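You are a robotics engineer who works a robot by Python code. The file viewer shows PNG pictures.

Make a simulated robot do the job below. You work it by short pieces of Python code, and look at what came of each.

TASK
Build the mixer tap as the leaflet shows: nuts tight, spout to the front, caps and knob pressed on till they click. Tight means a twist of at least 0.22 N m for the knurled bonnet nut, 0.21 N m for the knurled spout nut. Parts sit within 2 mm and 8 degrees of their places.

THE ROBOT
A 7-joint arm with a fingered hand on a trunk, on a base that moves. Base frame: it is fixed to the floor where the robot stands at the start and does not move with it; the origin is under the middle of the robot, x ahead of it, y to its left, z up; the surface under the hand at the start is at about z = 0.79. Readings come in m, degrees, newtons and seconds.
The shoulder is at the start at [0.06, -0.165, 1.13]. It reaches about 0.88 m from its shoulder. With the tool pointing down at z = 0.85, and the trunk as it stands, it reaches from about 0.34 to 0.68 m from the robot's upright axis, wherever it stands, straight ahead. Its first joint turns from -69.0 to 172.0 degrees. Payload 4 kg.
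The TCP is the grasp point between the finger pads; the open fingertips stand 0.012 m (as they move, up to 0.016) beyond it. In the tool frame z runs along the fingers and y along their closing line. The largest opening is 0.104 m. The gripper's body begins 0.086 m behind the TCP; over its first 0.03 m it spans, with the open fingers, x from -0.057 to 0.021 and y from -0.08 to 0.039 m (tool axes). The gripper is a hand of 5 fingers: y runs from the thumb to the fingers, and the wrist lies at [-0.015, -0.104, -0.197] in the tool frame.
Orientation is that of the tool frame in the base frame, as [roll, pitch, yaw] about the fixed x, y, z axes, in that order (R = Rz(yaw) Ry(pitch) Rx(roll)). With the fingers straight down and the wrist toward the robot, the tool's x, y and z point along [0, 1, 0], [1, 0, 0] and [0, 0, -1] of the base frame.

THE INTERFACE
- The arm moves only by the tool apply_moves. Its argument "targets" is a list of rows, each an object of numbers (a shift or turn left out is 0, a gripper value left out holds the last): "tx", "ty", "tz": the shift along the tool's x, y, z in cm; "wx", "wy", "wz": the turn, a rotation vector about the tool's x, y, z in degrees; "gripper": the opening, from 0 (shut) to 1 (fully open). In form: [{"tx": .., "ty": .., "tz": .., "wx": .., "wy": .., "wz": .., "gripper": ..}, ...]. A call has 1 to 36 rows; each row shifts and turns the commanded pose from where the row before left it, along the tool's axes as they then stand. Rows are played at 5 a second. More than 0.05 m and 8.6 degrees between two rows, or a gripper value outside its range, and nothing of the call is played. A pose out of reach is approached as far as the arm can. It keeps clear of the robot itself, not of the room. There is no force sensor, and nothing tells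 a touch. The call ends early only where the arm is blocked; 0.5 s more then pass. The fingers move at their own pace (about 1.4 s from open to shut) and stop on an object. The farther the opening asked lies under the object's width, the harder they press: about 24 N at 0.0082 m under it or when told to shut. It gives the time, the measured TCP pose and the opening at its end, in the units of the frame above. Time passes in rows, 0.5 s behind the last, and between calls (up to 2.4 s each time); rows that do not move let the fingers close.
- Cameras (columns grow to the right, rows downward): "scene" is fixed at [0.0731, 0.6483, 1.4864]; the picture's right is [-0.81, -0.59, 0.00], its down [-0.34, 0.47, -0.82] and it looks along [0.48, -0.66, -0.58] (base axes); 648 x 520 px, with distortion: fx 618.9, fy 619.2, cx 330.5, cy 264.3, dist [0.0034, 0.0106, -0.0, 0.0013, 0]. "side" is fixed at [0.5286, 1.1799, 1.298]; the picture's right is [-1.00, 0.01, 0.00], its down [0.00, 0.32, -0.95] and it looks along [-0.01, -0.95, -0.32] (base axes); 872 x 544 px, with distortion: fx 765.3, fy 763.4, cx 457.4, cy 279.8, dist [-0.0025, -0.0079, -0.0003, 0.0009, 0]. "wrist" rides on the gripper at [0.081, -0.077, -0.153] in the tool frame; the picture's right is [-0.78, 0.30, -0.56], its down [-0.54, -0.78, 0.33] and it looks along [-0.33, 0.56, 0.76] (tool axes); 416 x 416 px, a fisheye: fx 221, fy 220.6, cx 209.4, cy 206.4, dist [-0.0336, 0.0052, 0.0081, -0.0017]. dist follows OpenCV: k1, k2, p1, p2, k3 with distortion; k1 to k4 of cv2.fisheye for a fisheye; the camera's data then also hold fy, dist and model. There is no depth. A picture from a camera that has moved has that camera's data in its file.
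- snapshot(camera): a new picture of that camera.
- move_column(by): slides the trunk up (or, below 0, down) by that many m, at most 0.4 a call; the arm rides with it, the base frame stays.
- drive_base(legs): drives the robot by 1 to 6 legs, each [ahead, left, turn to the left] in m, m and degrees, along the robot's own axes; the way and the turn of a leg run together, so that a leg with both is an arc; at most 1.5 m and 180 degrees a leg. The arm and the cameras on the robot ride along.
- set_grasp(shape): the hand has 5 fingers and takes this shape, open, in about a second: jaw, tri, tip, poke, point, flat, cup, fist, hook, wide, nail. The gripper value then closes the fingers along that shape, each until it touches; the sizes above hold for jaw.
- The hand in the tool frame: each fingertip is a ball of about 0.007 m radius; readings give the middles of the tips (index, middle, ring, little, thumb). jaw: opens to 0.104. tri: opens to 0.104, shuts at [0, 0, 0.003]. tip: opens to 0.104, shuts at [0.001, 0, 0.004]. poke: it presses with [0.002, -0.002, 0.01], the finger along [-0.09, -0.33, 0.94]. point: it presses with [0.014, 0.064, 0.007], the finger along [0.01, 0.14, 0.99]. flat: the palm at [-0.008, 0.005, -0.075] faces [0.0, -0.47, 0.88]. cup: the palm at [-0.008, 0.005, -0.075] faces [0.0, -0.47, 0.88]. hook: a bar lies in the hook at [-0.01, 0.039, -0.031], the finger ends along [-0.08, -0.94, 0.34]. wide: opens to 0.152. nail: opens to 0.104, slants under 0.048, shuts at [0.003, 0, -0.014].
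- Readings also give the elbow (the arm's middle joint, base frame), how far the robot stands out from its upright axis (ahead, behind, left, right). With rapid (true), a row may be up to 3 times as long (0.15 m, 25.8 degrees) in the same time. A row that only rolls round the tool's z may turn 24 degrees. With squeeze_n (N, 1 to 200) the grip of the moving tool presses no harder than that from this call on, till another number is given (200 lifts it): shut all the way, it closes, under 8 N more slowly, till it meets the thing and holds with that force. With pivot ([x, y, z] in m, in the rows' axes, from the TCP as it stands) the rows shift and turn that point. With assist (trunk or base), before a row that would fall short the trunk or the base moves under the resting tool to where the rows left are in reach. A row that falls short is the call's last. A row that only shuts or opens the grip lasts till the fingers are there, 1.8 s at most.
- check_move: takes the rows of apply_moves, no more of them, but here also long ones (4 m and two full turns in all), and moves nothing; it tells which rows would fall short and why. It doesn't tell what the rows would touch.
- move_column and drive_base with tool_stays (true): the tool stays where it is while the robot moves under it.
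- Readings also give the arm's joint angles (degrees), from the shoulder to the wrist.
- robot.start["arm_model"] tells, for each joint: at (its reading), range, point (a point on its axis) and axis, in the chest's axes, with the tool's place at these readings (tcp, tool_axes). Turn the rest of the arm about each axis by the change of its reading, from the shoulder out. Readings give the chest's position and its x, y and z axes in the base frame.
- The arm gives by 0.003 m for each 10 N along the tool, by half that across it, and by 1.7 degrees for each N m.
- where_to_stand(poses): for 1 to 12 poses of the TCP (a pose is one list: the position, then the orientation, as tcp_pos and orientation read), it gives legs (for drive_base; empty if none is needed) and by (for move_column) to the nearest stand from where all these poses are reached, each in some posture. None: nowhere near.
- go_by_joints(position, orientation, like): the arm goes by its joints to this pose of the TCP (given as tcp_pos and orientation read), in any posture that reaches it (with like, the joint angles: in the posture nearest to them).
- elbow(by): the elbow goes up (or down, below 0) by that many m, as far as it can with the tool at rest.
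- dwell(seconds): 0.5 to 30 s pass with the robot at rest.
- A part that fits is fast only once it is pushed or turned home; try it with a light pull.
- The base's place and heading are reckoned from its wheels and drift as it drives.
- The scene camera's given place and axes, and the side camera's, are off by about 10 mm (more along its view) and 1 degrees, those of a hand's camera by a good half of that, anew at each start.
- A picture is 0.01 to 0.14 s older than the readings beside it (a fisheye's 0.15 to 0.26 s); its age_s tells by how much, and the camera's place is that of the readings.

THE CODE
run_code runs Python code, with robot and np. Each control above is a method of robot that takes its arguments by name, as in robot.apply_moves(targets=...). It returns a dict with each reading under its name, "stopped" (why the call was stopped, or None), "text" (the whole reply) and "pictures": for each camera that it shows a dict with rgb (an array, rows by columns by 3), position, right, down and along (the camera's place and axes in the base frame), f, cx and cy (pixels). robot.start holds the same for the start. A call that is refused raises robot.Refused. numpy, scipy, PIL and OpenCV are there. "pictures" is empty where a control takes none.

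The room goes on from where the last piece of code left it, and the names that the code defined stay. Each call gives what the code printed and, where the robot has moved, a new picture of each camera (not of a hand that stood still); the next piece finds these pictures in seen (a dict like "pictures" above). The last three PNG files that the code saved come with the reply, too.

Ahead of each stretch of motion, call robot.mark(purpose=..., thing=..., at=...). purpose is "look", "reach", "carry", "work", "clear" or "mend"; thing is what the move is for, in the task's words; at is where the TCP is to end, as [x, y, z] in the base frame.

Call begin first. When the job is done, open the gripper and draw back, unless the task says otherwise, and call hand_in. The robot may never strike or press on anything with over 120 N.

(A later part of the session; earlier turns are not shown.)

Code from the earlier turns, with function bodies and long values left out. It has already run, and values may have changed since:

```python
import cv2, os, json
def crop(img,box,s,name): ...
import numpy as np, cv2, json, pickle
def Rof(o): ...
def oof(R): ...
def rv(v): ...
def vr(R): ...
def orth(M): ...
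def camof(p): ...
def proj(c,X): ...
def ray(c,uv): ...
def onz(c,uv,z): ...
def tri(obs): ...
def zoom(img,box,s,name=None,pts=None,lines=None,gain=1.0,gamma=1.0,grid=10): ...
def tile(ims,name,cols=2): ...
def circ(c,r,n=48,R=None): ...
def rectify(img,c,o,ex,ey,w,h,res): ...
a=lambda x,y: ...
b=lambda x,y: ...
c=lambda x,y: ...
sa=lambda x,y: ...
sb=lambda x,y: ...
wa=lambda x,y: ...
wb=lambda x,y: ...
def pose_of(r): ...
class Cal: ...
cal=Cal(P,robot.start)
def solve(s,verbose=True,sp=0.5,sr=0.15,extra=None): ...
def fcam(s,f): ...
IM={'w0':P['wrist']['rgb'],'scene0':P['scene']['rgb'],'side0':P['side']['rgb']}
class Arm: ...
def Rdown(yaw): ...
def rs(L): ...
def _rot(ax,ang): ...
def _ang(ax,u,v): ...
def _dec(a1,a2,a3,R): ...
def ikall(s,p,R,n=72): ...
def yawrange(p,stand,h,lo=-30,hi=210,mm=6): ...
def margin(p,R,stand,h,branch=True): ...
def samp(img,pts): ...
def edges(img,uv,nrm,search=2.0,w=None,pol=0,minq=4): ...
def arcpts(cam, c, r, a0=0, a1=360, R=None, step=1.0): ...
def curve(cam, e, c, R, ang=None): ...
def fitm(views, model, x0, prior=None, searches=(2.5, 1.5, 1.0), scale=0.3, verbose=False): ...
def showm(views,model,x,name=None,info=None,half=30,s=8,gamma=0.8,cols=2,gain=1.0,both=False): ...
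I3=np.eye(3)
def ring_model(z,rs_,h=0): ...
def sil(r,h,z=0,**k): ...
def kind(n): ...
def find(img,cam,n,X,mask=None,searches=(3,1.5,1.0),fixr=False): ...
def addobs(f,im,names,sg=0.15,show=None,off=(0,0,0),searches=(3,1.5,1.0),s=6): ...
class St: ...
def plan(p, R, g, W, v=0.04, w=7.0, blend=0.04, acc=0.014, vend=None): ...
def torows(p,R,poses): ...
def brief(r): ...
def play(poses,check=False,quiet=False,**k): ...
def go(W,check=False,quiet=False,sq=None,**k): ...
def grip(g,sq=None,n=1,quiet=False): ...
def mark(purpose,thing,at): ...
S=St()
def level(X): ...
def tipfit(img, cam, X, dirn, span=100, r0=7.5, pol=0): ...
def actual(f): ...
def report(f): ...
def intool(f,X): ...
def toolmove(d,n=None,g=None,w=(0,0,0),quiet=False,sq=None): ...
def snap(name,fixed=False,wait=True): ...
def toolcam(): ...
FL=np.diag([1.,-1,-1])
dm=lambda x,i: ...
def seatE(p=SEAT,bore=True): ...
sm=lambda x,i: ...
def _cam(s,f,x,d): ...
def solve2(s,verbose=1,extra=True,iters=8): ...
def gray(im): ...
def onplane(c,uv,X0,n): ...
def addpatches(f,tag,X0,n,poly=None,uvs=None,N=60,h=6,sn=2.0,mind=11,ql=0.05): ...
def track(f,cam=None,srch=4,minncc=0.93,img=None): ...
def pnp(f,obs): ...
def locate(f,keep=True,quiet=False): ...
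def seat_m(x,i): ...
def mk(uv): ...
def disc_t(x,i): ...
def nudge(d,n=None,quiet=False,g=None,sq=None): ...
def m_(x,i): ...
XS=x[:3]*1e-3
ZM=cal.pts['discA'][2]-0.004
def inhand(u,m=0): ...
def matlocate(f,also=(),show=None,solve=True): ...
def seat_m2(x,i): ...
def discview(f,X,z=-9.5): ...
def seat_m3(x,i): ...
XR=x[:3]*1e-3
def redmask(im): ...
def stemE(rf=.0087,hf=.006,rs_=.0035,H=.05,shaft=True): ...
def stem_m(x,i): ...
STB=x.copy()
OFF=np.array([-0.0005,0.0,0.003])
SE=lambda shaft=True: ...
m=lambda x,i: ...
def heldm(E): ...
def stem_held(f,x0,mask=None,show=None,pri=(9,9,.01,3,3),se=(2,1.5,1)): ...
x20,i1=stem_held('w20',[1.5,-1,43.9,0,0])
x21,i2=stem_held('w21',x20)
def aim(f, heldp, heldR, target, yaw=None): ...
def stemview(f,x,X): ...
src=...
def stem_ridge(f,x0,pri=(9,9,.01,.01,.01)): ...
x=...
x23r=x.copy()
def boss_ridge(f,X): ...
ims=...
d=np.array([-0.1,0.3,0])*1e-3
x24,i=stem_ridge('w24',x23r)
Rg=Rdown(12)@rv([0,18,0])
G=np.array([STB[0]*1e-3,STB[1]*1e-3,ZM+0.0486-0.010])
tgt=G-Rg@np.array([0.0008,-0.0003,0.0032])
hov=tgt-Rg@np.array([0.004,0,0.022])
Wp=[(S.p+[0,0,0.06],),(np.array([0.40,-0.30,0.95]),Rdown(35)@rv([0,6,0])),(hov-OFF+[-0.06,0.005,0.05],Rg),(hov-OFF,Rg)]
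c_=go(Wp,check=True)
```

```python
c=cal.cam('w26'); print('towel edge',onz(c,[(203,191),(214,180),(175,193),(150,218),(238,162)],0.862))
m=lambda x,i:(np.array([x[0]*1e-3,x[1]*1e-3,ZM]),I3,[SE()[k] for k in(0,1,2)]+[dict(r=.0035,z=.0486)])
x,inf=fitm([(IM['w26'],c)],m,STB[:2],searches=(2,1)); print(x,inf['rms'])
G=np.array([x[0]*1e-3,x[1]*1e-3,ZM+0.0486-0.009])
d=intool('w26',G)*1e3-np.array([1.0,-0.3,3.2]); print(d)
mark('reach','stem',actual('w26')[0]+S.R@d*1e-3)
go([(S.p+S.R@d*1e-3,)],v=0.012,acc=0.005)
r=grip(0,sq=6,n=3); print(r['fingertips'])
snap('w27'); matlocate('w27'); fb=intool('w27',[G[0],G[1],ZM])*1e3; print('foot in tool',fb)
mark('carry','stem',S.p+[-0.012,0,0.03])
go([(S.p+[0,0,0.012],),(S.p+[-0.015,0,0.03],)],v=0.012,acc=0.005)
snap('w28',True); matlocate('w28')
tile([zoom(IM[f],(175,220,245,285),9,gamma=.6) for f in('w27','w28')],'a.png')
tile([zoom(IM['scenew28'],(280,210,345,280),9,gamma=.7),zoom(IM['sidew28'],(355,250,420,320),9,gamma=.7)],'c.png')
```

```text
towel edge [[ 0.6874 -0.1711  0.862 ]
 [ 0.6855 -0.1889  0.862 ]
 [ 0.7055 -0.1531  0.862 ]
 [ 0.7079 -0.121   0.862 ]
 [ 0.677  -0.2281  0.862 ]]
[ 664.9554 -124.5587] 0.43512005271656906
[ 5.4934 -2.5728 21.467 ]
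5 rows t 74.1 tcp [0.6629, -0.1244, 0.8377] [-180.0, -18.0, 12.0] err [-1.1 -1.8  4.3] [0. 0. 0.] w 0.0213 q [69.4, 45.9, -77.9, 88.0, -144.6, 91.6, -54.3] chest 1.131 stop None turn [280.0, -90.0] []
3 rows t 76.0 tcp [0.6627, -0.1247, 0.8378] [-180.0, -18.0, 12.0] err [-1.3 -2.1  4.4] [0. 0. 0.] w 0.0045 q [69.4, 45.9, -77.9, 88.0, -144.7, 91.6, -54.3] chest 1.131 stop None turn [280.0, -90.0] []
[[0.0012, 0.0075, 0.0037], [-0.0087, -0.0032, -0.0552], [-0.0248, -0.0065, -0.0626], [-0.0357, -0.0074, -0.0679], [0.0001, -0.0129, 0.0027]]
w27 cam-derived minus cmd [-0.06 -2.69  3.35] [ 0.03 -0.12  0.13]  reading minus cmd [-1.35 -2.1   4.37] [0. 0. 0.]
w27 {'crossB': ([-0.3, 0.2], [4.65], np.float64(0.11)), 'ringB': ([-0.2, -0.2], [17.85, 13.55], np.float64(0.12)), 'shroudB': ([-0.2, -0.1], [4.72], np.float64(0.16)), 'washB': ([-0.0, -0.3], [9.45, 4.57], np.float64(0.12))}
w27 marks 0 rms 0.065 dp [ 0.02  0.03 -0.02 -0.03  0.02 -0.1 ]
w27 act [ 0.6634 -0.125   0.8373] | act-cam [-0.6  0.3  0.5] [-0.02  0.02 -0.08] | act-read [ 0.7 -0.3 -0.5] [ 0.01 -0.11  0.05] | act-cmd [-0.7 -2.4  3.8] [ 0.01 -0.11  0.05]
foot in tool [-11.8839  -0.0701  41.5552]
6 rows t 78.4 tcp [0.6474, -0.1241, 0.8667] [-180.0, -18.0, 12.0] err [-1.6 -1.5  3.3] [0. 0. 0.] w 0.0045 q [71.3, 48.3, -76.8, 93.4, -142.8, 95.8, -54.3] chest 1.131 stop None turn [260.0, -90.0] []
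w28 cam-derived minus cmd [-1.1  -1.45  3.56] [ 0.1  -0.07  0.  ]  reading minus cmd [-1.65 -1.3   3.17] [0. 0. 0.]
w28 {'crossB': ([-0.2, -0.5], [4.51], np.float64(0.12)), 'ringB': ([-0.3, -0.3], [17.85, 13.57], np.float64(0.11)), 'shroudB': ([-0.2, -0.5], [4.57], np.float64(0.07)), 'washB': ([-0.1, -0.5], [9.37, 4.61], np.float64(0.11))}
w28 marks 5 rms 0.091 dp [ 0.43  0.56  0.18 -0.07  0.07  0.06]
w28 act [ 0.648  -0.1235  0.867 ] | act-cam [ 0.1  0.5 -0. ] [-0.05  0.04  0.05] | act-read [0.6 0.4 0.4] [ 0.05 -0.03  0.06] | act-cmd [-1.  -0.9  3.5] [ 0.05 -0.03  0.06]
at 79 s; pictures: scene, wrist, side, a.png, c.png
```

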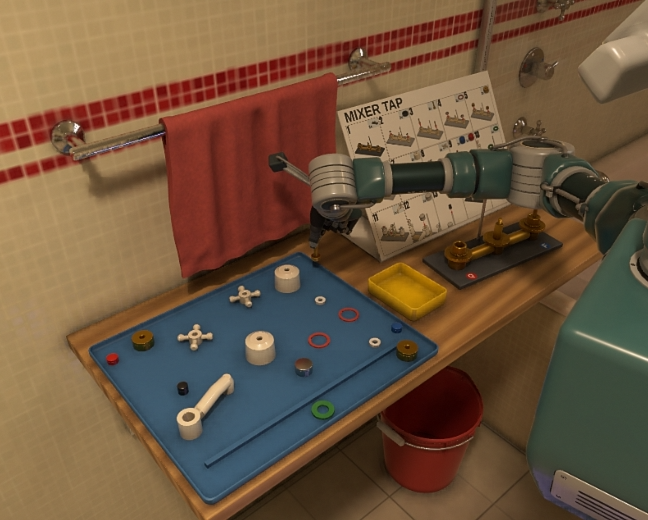

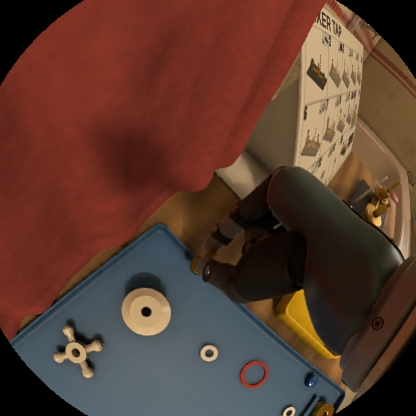

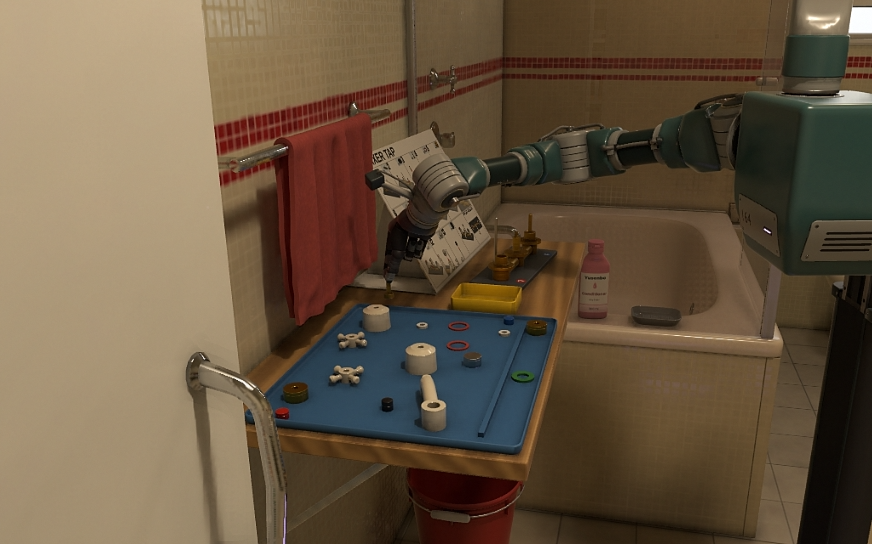

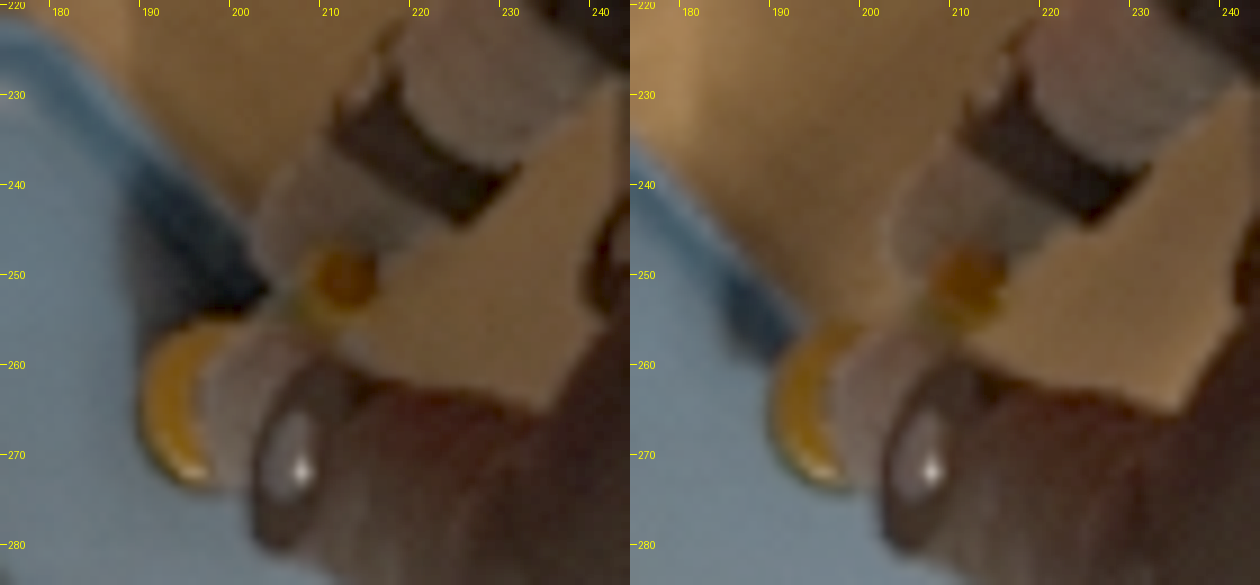

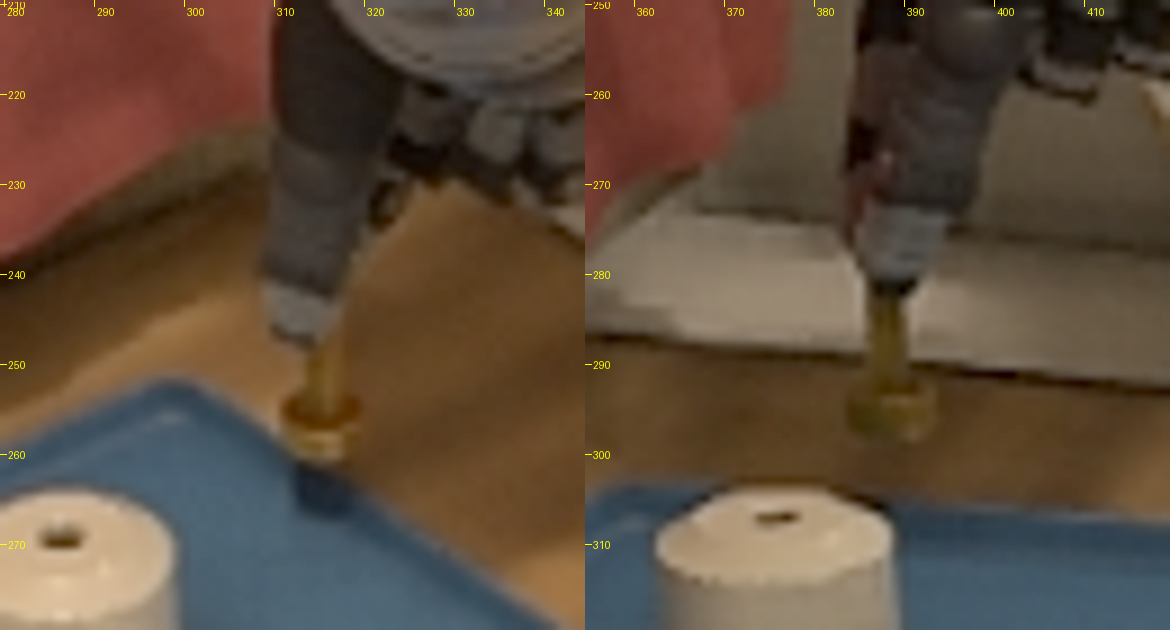

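```python
def tviews(f):
    # all three cameras expressed in the tool frame of picture f
    pa,Ra=actual(f); V=[(IM[f],toolcam())]
    for k in('scene','side'):
        c=dict(cal.cam(k)); c['pos']=Ra.T@(c['pos']-pa); c['R']=Ra.T@c['R']; V.append((IM[k+f],c))
    return V
def stem3(x,i):
    R=rv([x[3],x[4],0])@FL; c=np.array(x[:3])*1e-3
    if i==0: E=[dict(r=.0087,z=0,a=(-80,30)),dict(r=.0087,z=.0075,a=(-125,-85)),dict(r=.0036,z=.0486,w=(1,0,-1))]
    else: E=[dict(r=.0087,z=0,a=(-80,80)),dict(r=.0087,z=(.001,.0065),side=1),dict(r=.0087,z=(.001,.0065),side=-1),dict(r=.0038,z=(.014,.027),side=1),dict(r=.0038,z=(.014,.027),side=-1)]
    return c,R,E
V=tviews('w28'); V[0]=V[0]+(lambda uv:(uv[:,0]<198.5)|(uv[:,1]<256),)
x,inf=fitm(V,stem3,[-11,-5,41.5,4,-18],prior=[9,9,2,9,9],searches=(2.5,1.5,1)); print(x,inf['sd'],inf['rms'],inf['per']); x28=x.copy()
showm(V,stem3,x,'a.png',half=20,s=14,gamma=.6,cols=3);
```

```text
[-12.4366  -2.4385  41.0889   0.3988 -18.7765] [0.204  0.2413 0.3971 0.6113 0.4563] 0.23278394921013196 [(0, 0, 16, -0.01), (0, 1, 6, 0.49), (0, 2, 14, -0.03), (1, 0, 10, 0.04), (1, 1, 3, 0.16), (1, 2, 3, 0.08), (1, 3, 5, 0.05), (1, 4, 4, -0.01), (2, 0, 12, -0.06), (2, 1, 3, 0.28), (2, 2, 3, 0.17), (2, 3, 6, 0.14), (2, 4, 6, 0.13)]
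at 79 s; pictures: a.png
```

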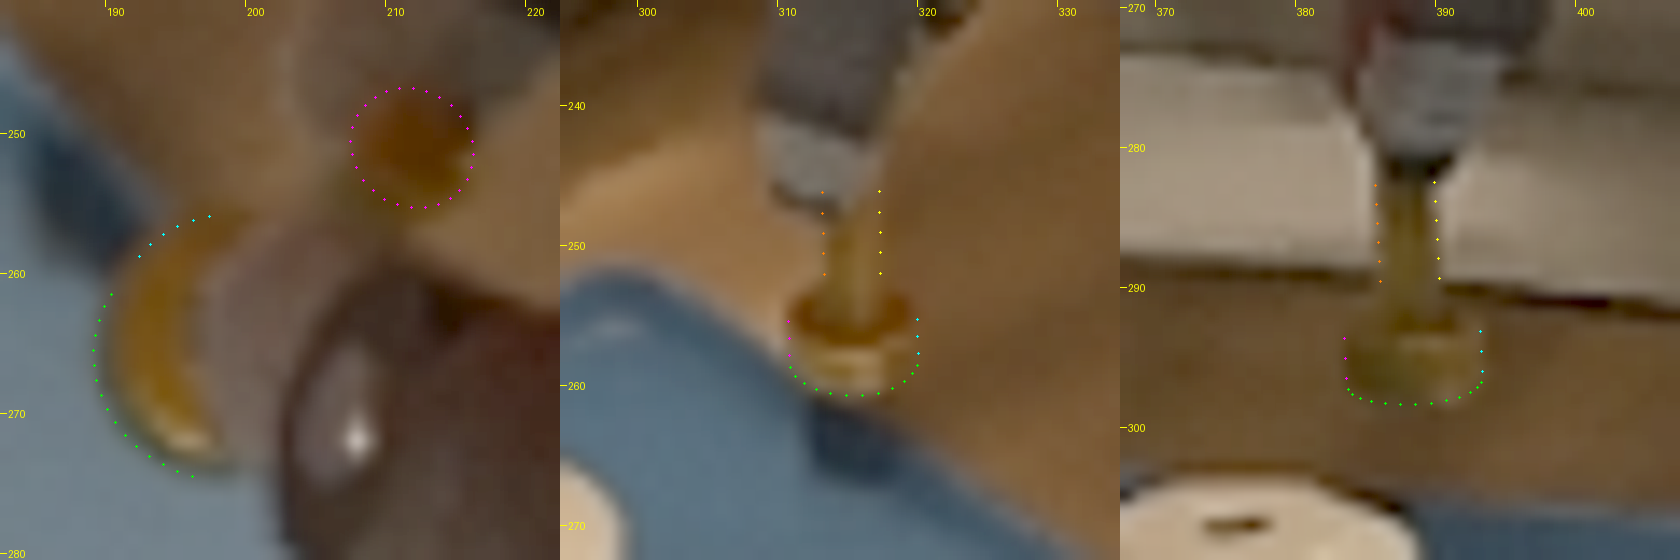

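```python
V=[(IM['w7'],cal.cam('w7'),lambda uv:uv[:,0]<201),(IM['w11'],cal.cam('w11'),lambda uv:uv[:,1]<259),(IM['scene0'],cal.cam('scene')),(IM['side0'],cal.cam('side'))]
x,inf=fitm(V,m_,list(XS*1e3)+[9.3,9.5],searches=(1.5,1)); print(x); XS=x[:3]*1e-3
hp=x28[:3]*1e-3; hR=rv([x28[3],x28[4],0])@FL
Rg=Rdown(45)@rv([x28[3],x28[4],0]).T; OFFL=np.array([-0.0006,0.0,0.003])
tgt=XS-Rg@hp+[0,0,0.005]
Wp=[(np.array([0.58,-0.13,0.905]),),(tgt-OFFL+[0.01,0.02,0.035],Rg),(tgt-OFFL,Rg)]
mark('carry','stem',tgt); go(Wp)
snap('w29',True); addobs('w29','w29',['C']); locate('w29'); report('w29')
def stem3b(x,i):
    c,R,E=stem3(x,i)
    if i==0: E=[dict(r=.0082,z=.0072,a=(-60,40),pol=2,q=3),dict(r=.0036,z=.0486,w=(1,0,-1))]
    else: E=E[1:]
    return c,R,E
V=tviews('w29'); V[0]=V[0]+(lambda uv:(uv[:,0]<197.5)|(uv[:,1]<256),)
x,inf=fitm(V,stem3b,x28,prior=[2,2,.3,1,1],searches=(1.5,1)); print(x,inf['sd'],inf['rms'],inf['per']); x29=x.copy()
showm(V,stem3b,x,'c.png',half=20,s=14,gamma=.6,cols=3)
Xf=stemview('w29',x28,XS)
```

```text
[ 435.1113 -289.8823  849.223     9.3145    9.5812]
13 rows t 82.0 tcp [0.4346, -0.294, 0.8979] [179.6, -18.8, 45.0] err [-1.6 -1.6  3.8] [ 0.  -0.  -0.1] w 0.0045 q [65.6, 107.3, -80.3, 121.6, -125.6, 45.2, -95.3] chest 1.1297 stop None turn [360.0, -20.0] []
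w29 cam-derived minus cmd [-1.77 -2.42  4.34] [-0.03  0.07 -0.08]  reading minus cmd [-1.6  -1.97  4.06] [ 0.02  0.13 -0.13]
w29 {'C': ([0.1, -0.9], [10.05], np.float64(0.08))}
w29 marks 119 rms 0.054 dp [-0.36  0.56 -0.1   0.07 -0.06  0.03]
w29 act [ 0.4342 -0.2941  0.8982] | act-cam [-0.3  0.8 -0.2] [ 0.07 -0.06  0.03] | act-read [-0.4  0.3  0. ] [ 0.02 -0.12  0.09] | act-cmd [-2.  -1.6  4.1] [ 0.05  0.01 -0.04]
[-12.0368  -2.801   41.1424   0.4504 -18.3198] [0.4054 0.2698 0.4121 0.4112 0.4782] 0.3686553796176989 [(0, 0, 12, 0.01), (0, 1, 25, 0.12), (1, 0, 3, -0.73), (1, 1, 3, -0.47), (1, 2, 3, 0.07), (1, 3, 6, -0.46), (2, 0, 3, 0.21), (2, 1, 3, -0.2), (2, 2, 6, -0.34), (2, 3, 6, 0.25)]
seat - foot [ 1.4465  1.6067 -6.1052] axis [ 0.0002 -0.0008  1.    ]
at 82 s; pictures: scene, wrist, side, c.png, a.png, b.png
```

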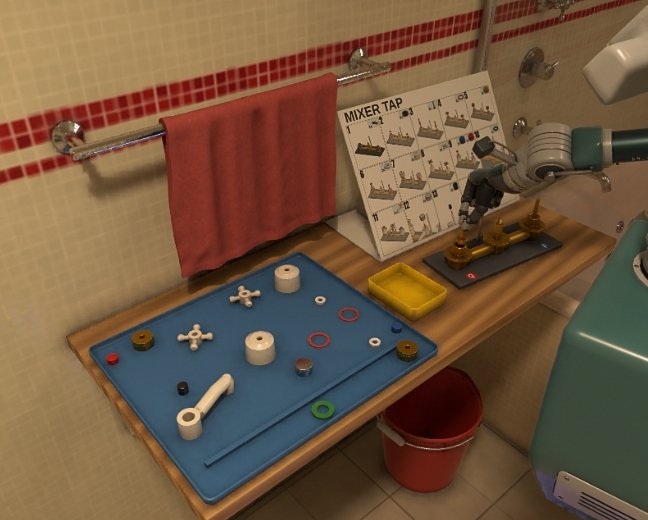

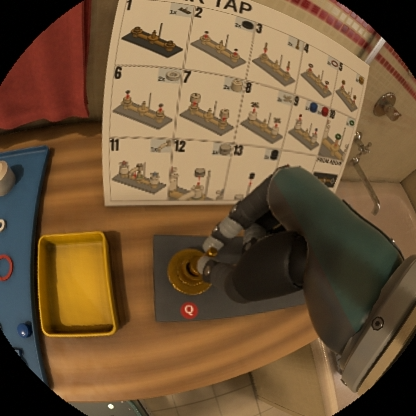

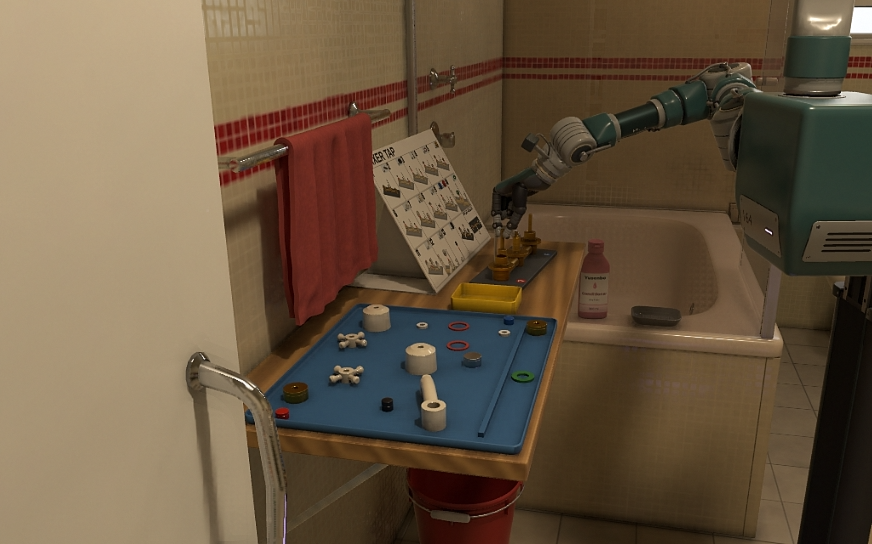

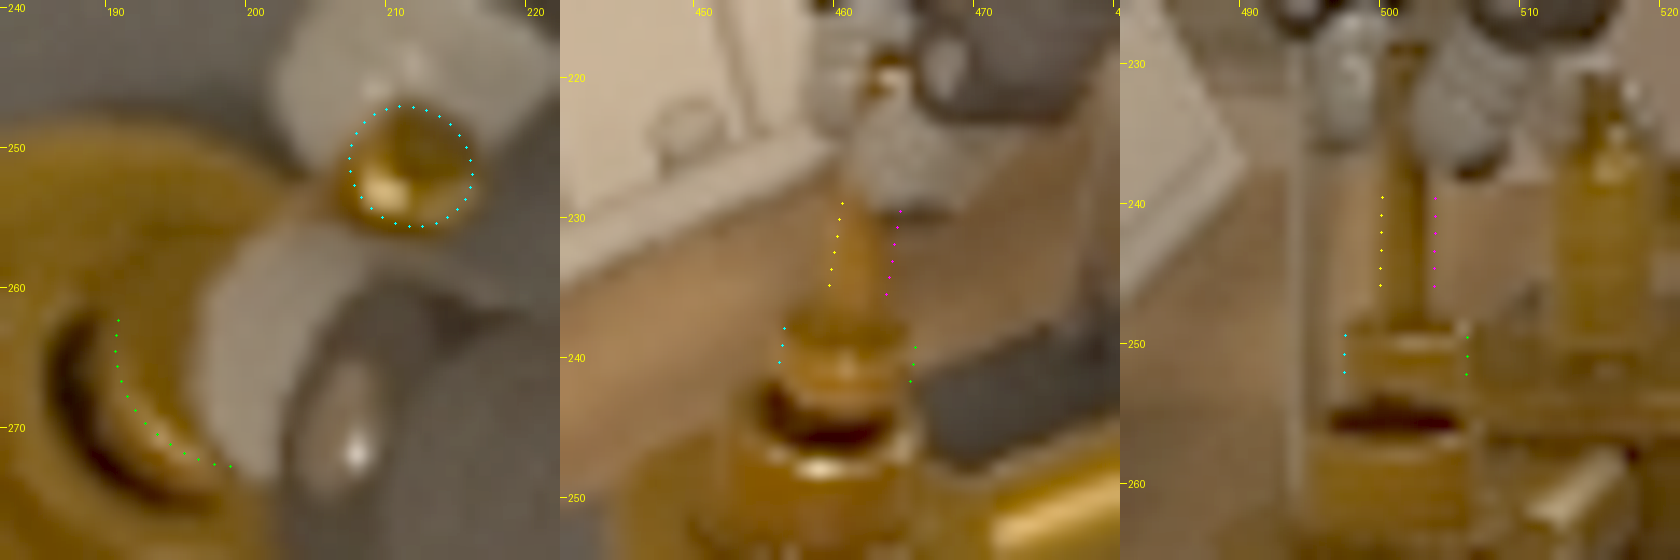

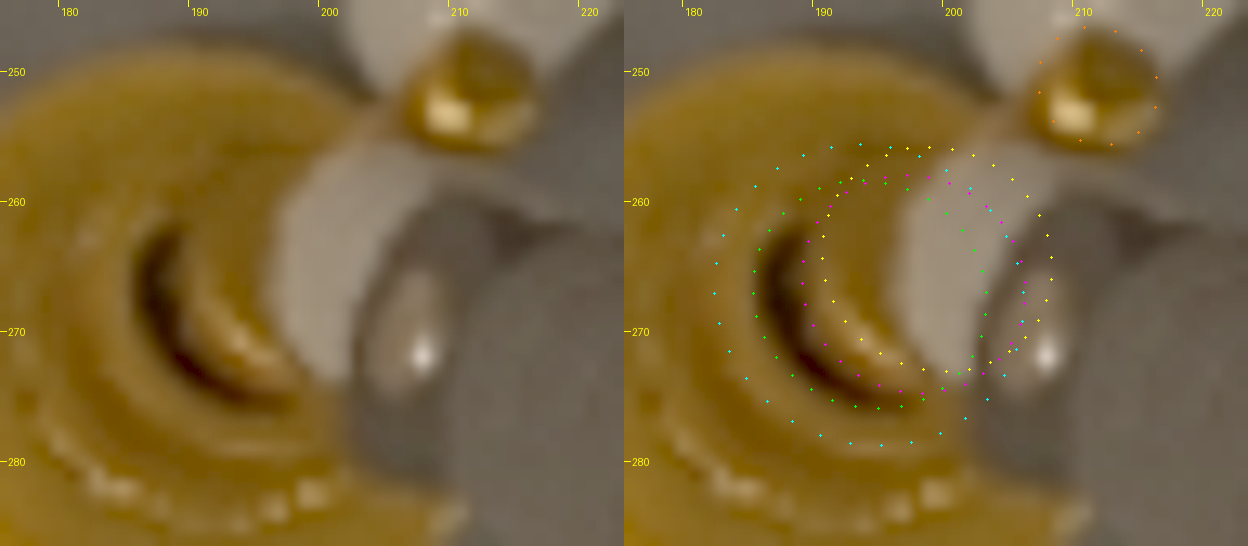

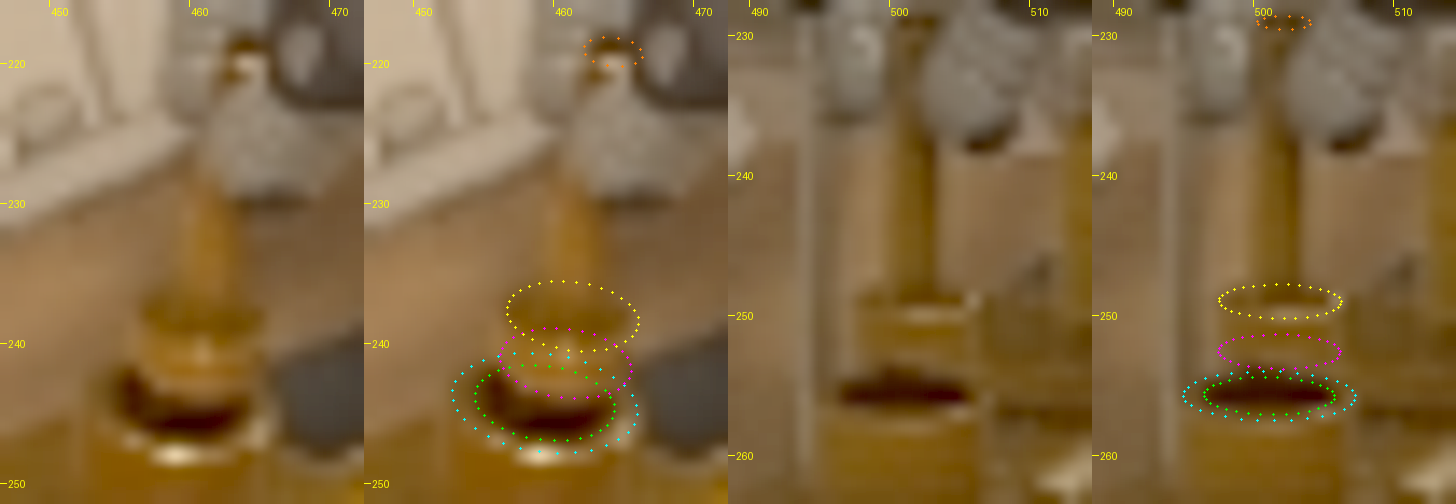

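```python
nudge([1.35,1.4,-4.3],2)
snap('w30',True); addobs('w30','w30',['C']); locate('w30'); report('w30')
xm=(x28+x29)/2
Xf=stemview('w30',xm,XS); e=(XS-Xf)*1e3
os.rename('a.png','c.png')
if np.hypot(e[0],e[1])<1.0:
    mark('carry','stem',actual('w30')[0]+[0,0,-0.011])
    d=np.array([e[0],e[1],0])*1e-3; g=-e[2]
    play([(S.p+d+[0,0,-z*1e-3],S.R,0) for z in(g*.5,g+1.5,g+4,g+7,g+9.3)])
    snap('w31',True); addobs('w31','w31',['C']); locate('w31'); report('w31'); Xf=stemview('w31',xm,XS)
```

```text
2 rows t 83.1 tcp [0.4361, -0.2931, 0.8947] [179.6, -18.8, 44.8] err [-1.4 -2.1  4.9] [ 0.  -0.  -0.3] w 0.0045 q [65.4, 106.8, -80.7, 121.5, -126.5, 45.1, -94.5] chest 1.1296 stop None turn [360.0, -20.0] []
w30 cam-derived minus cmd [-2.55 -1.82  4.55] [-0.06  0.13 -0.05]  reading minus cmd [-1.25 -1.97  4.86] [-0.04  0.06 -0.26]
w30 {'C': ([-0.5, -0.7], [10.07], np.float64(0.08))}
w30 marks 119 rms 0.056 dp [ 0.16  0.23 -0.12  0.09 -0.13 -0.  ]
w30 act [ 0.4358 -0.2927  0.8944] | act-cam [0.8 0.2 0. ] [ 0.09 -0.13 -0.  ] | act-read [-0.5  0.3 -0.3] [ 0.07 -0.06  0.21] | act-cmd [-1.7 -1.7  4.6] [ 0.03 -0.   -0.06]
seat - foot [-0.2245 -0.0209 -2.3286] axis [-0.0025 -0.0036  1.    ]
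5 rows t 85.7 tcp [0.4366, -0.2928, 0.8821] [179.6, -18.7, 44.8] err [-0.7 -1.8  3.9] [-0.   0.1 -0.3] w 0.0051 q [64.8, 106.1, -82.2, 121.1, -129.0, 43.9, -92.5] chest 1.1297 stop None turn [360.0, -20.0] []
w31 cam-derived minus cmd [-1.   -0.81  2.46] [-0.11  0.11  0.  ]  reading minus cmd [-0.62 -1.75  3.98] [ 0.16 -0.01 -0.13]
w31 {'C': ([0.1, -0.5], [10.0], np.float64(0.07))}
w31 marks 122 rms 0.055 dp [-0.41  0.41  1.71  0.14 -0.14 -0.05]
w31 act [ 0.4361 -0.2919  0.8831] | act-cam [-0.2 -0.1  2.5] [ 0.14 -0.14 -0.05] | act-read [-0.6  0.9  0.9] [-0.14 -0.02  0.08] | act-cmd [-1.2 -0.9  4.9] [ 0.02 -0.03 -0.05]
seat - foot [-0.5445 -0.7901  8.9585] axis [-0.003  -0.0035  1.    ]
at 86 s; pictures: scene, wrist, side, c.png, a.png, b.png
```

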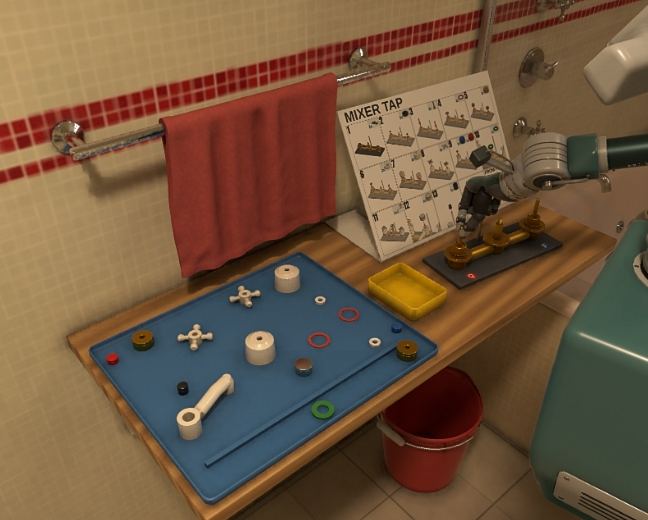

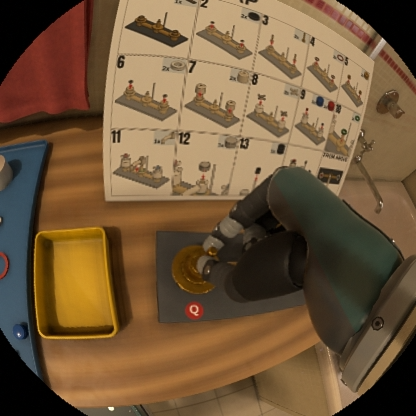

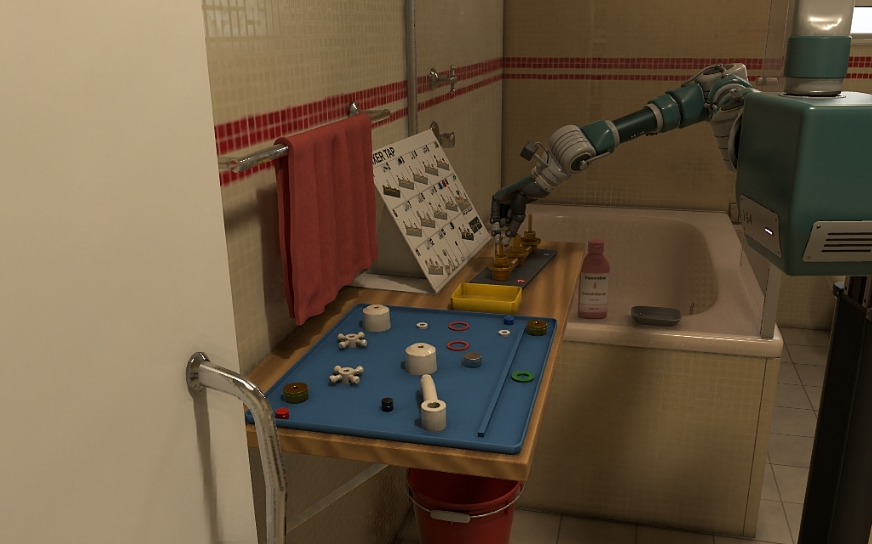

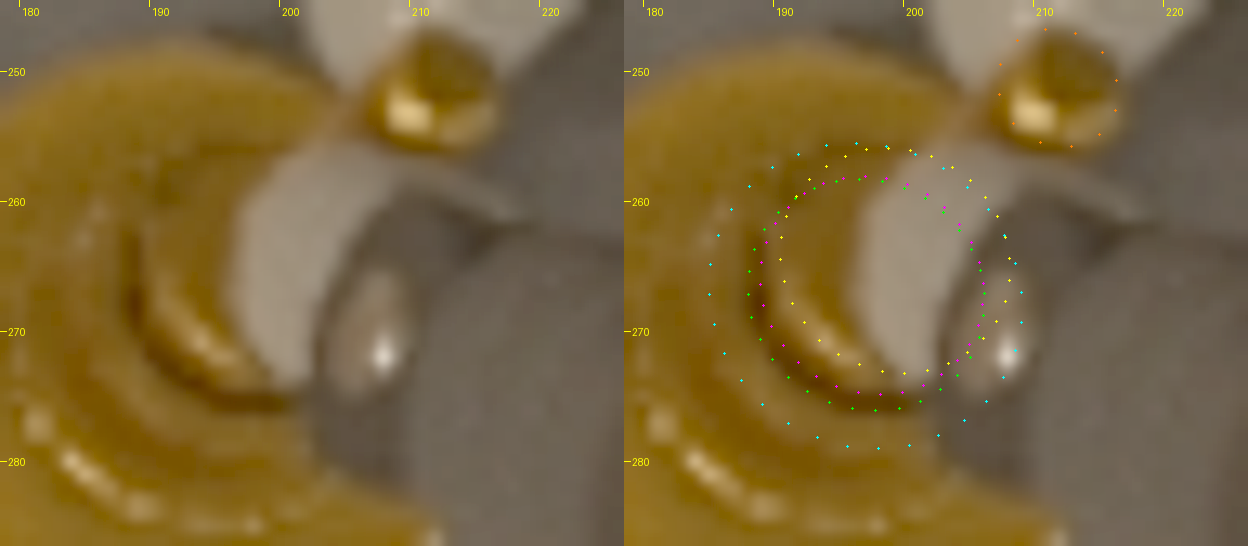

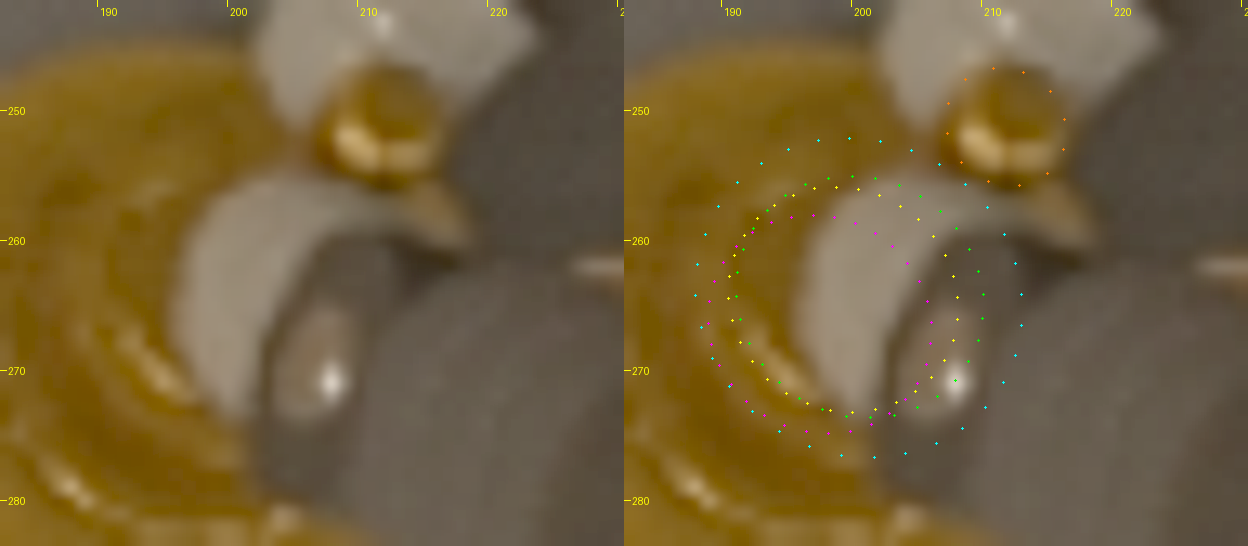

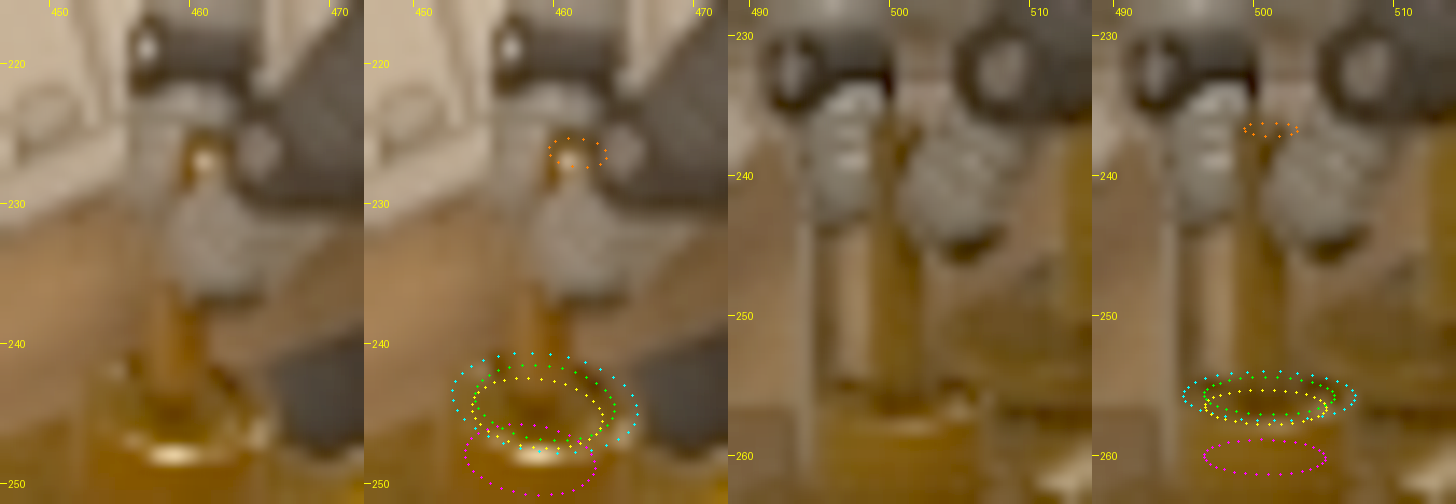

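```python
mark('clear','stem',actual('w31')[0]+[0,0,0.05])
grip(0.2)
go([(S.p+[0,0,0.035],),(np.array([0.47,-0.20,0.93]),Rdown(52))],vend=3)
S.r=robot.set_grasp(shape='nail'); S.g=1.0
Rg=Rdown(62); tgt=cal.pts['ringB']-Rg@np.array([0.004,0,0]); tgt[2]=ZM-0.006+0.02
mark('reach','red ring',tgt)
go([(tgt-OFF+[0,0,0.035],Rg,0.46),(tgt-OFF,Rg,0.44)]); print(S.r['fingertips'])
snap('w32',True); matlocate('w32',also=['ringB'],show='a.png'); print(intool('w32',cal.pts['ringB'])*1e3)
zoom(IM['w32'],(150,180,300,340),6,'b.png',gamma=.7)
tile([zoom(IM['scenew32'],(435,180,555,275),6,gamma=.7),zoom(IM['sidew32'],(405,260,515,345),7,gamma=.7)],'c.png')
```

```text
1 rows t 87.7 tcp [0.4354, -0.2925, 0.8814] [179.6, -18.7, 44.8] err [-1.9 -1.5  3.2] [-0.   0.1 -0.3] w 0.0234 q [64.7, 106.0, -82.3, 121.1, -129.2, 43.7, -92.3] chest 1.1297 stop None turn [360.0, -20.0] []
7 rows t 89.8 tcp [0.469, -0.1992, 0.9337] [179.7, -0.3, 51.7] err [-1.   0.8  3.7] [ 0.1 -0.4 -0.3] w 0.0235 q [66.9, 85.3, -65.3, 126.6, -127.3, 85.2, -100.1] chest 1.1295 stop None turn [290.0, -50.0] []
9 rows t 93.0 tcp [0.5224, -0.0549, 0.8082] [-180.0, -0.1, 61.8] err [ 0.3 -1.9  3.1] [ 0.1 -0.  -0.2] w 0.0417 q [60.3, 59.0, -77.9, 119.6, -147.1, 85.2, -89.1] chest 1.13 stop None turn [280.0, -60.0] []
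[[0.0021, 0.0268, -0.0145], [-0.009, -0.0034, -0.0504], [-0.0256, -0.0068, -0.0585], [-0.0356, -0.0082, -0.0636], [0.0004, -0.0266, -0.0153]]
w32 cam-derived minus cmd [ 1.52 -2.1   3.78] [ 0.05 -0.09 -0.06]  reading minus cmd [ 0.44 -1.92  3.33] [ 0.09 -0.05 -0.1 ]
w32 {'crossB': ([1.1, -1.8], [4.3], np.float64(0.11)), 'ringA': ([0.7, -1.3], [17.87, 13.71], np.float64(0.18)), 'ringB': ([0.7, -1.5], [18.04, 13.44], np.float64(0.3)), 'shroudB': ([1.1, -1.8], [4.37], np.float64(0.16)), 'washA': ([0.6, -1.2], [9.45, 4.54], np.float64(0.12)), 'washB': ([1.0, -1.6], [9.56, 4.53], np.float64(0.14))}
w32 marks 25 rms 0.074 dp [-0.67  1.31 -0.24  0.05  0.04  0.02]
w32 act [ 0.5223 -0.0539  0.8083] | act-cam [-1.3  1.2 -0.5] [0.02 0.04 0.05] | act-read [-0.2  1.  -0.1] [-0.01 -0.    0.09] | act-cmd [ 0.3 -0.9  3.2] [ 0.08 -0.05 -0.01]
[ 4.4006 -1.0928 11.7034]
at 94 s; pictures: scene, wrist, side, a.png, b.png, c.png
```

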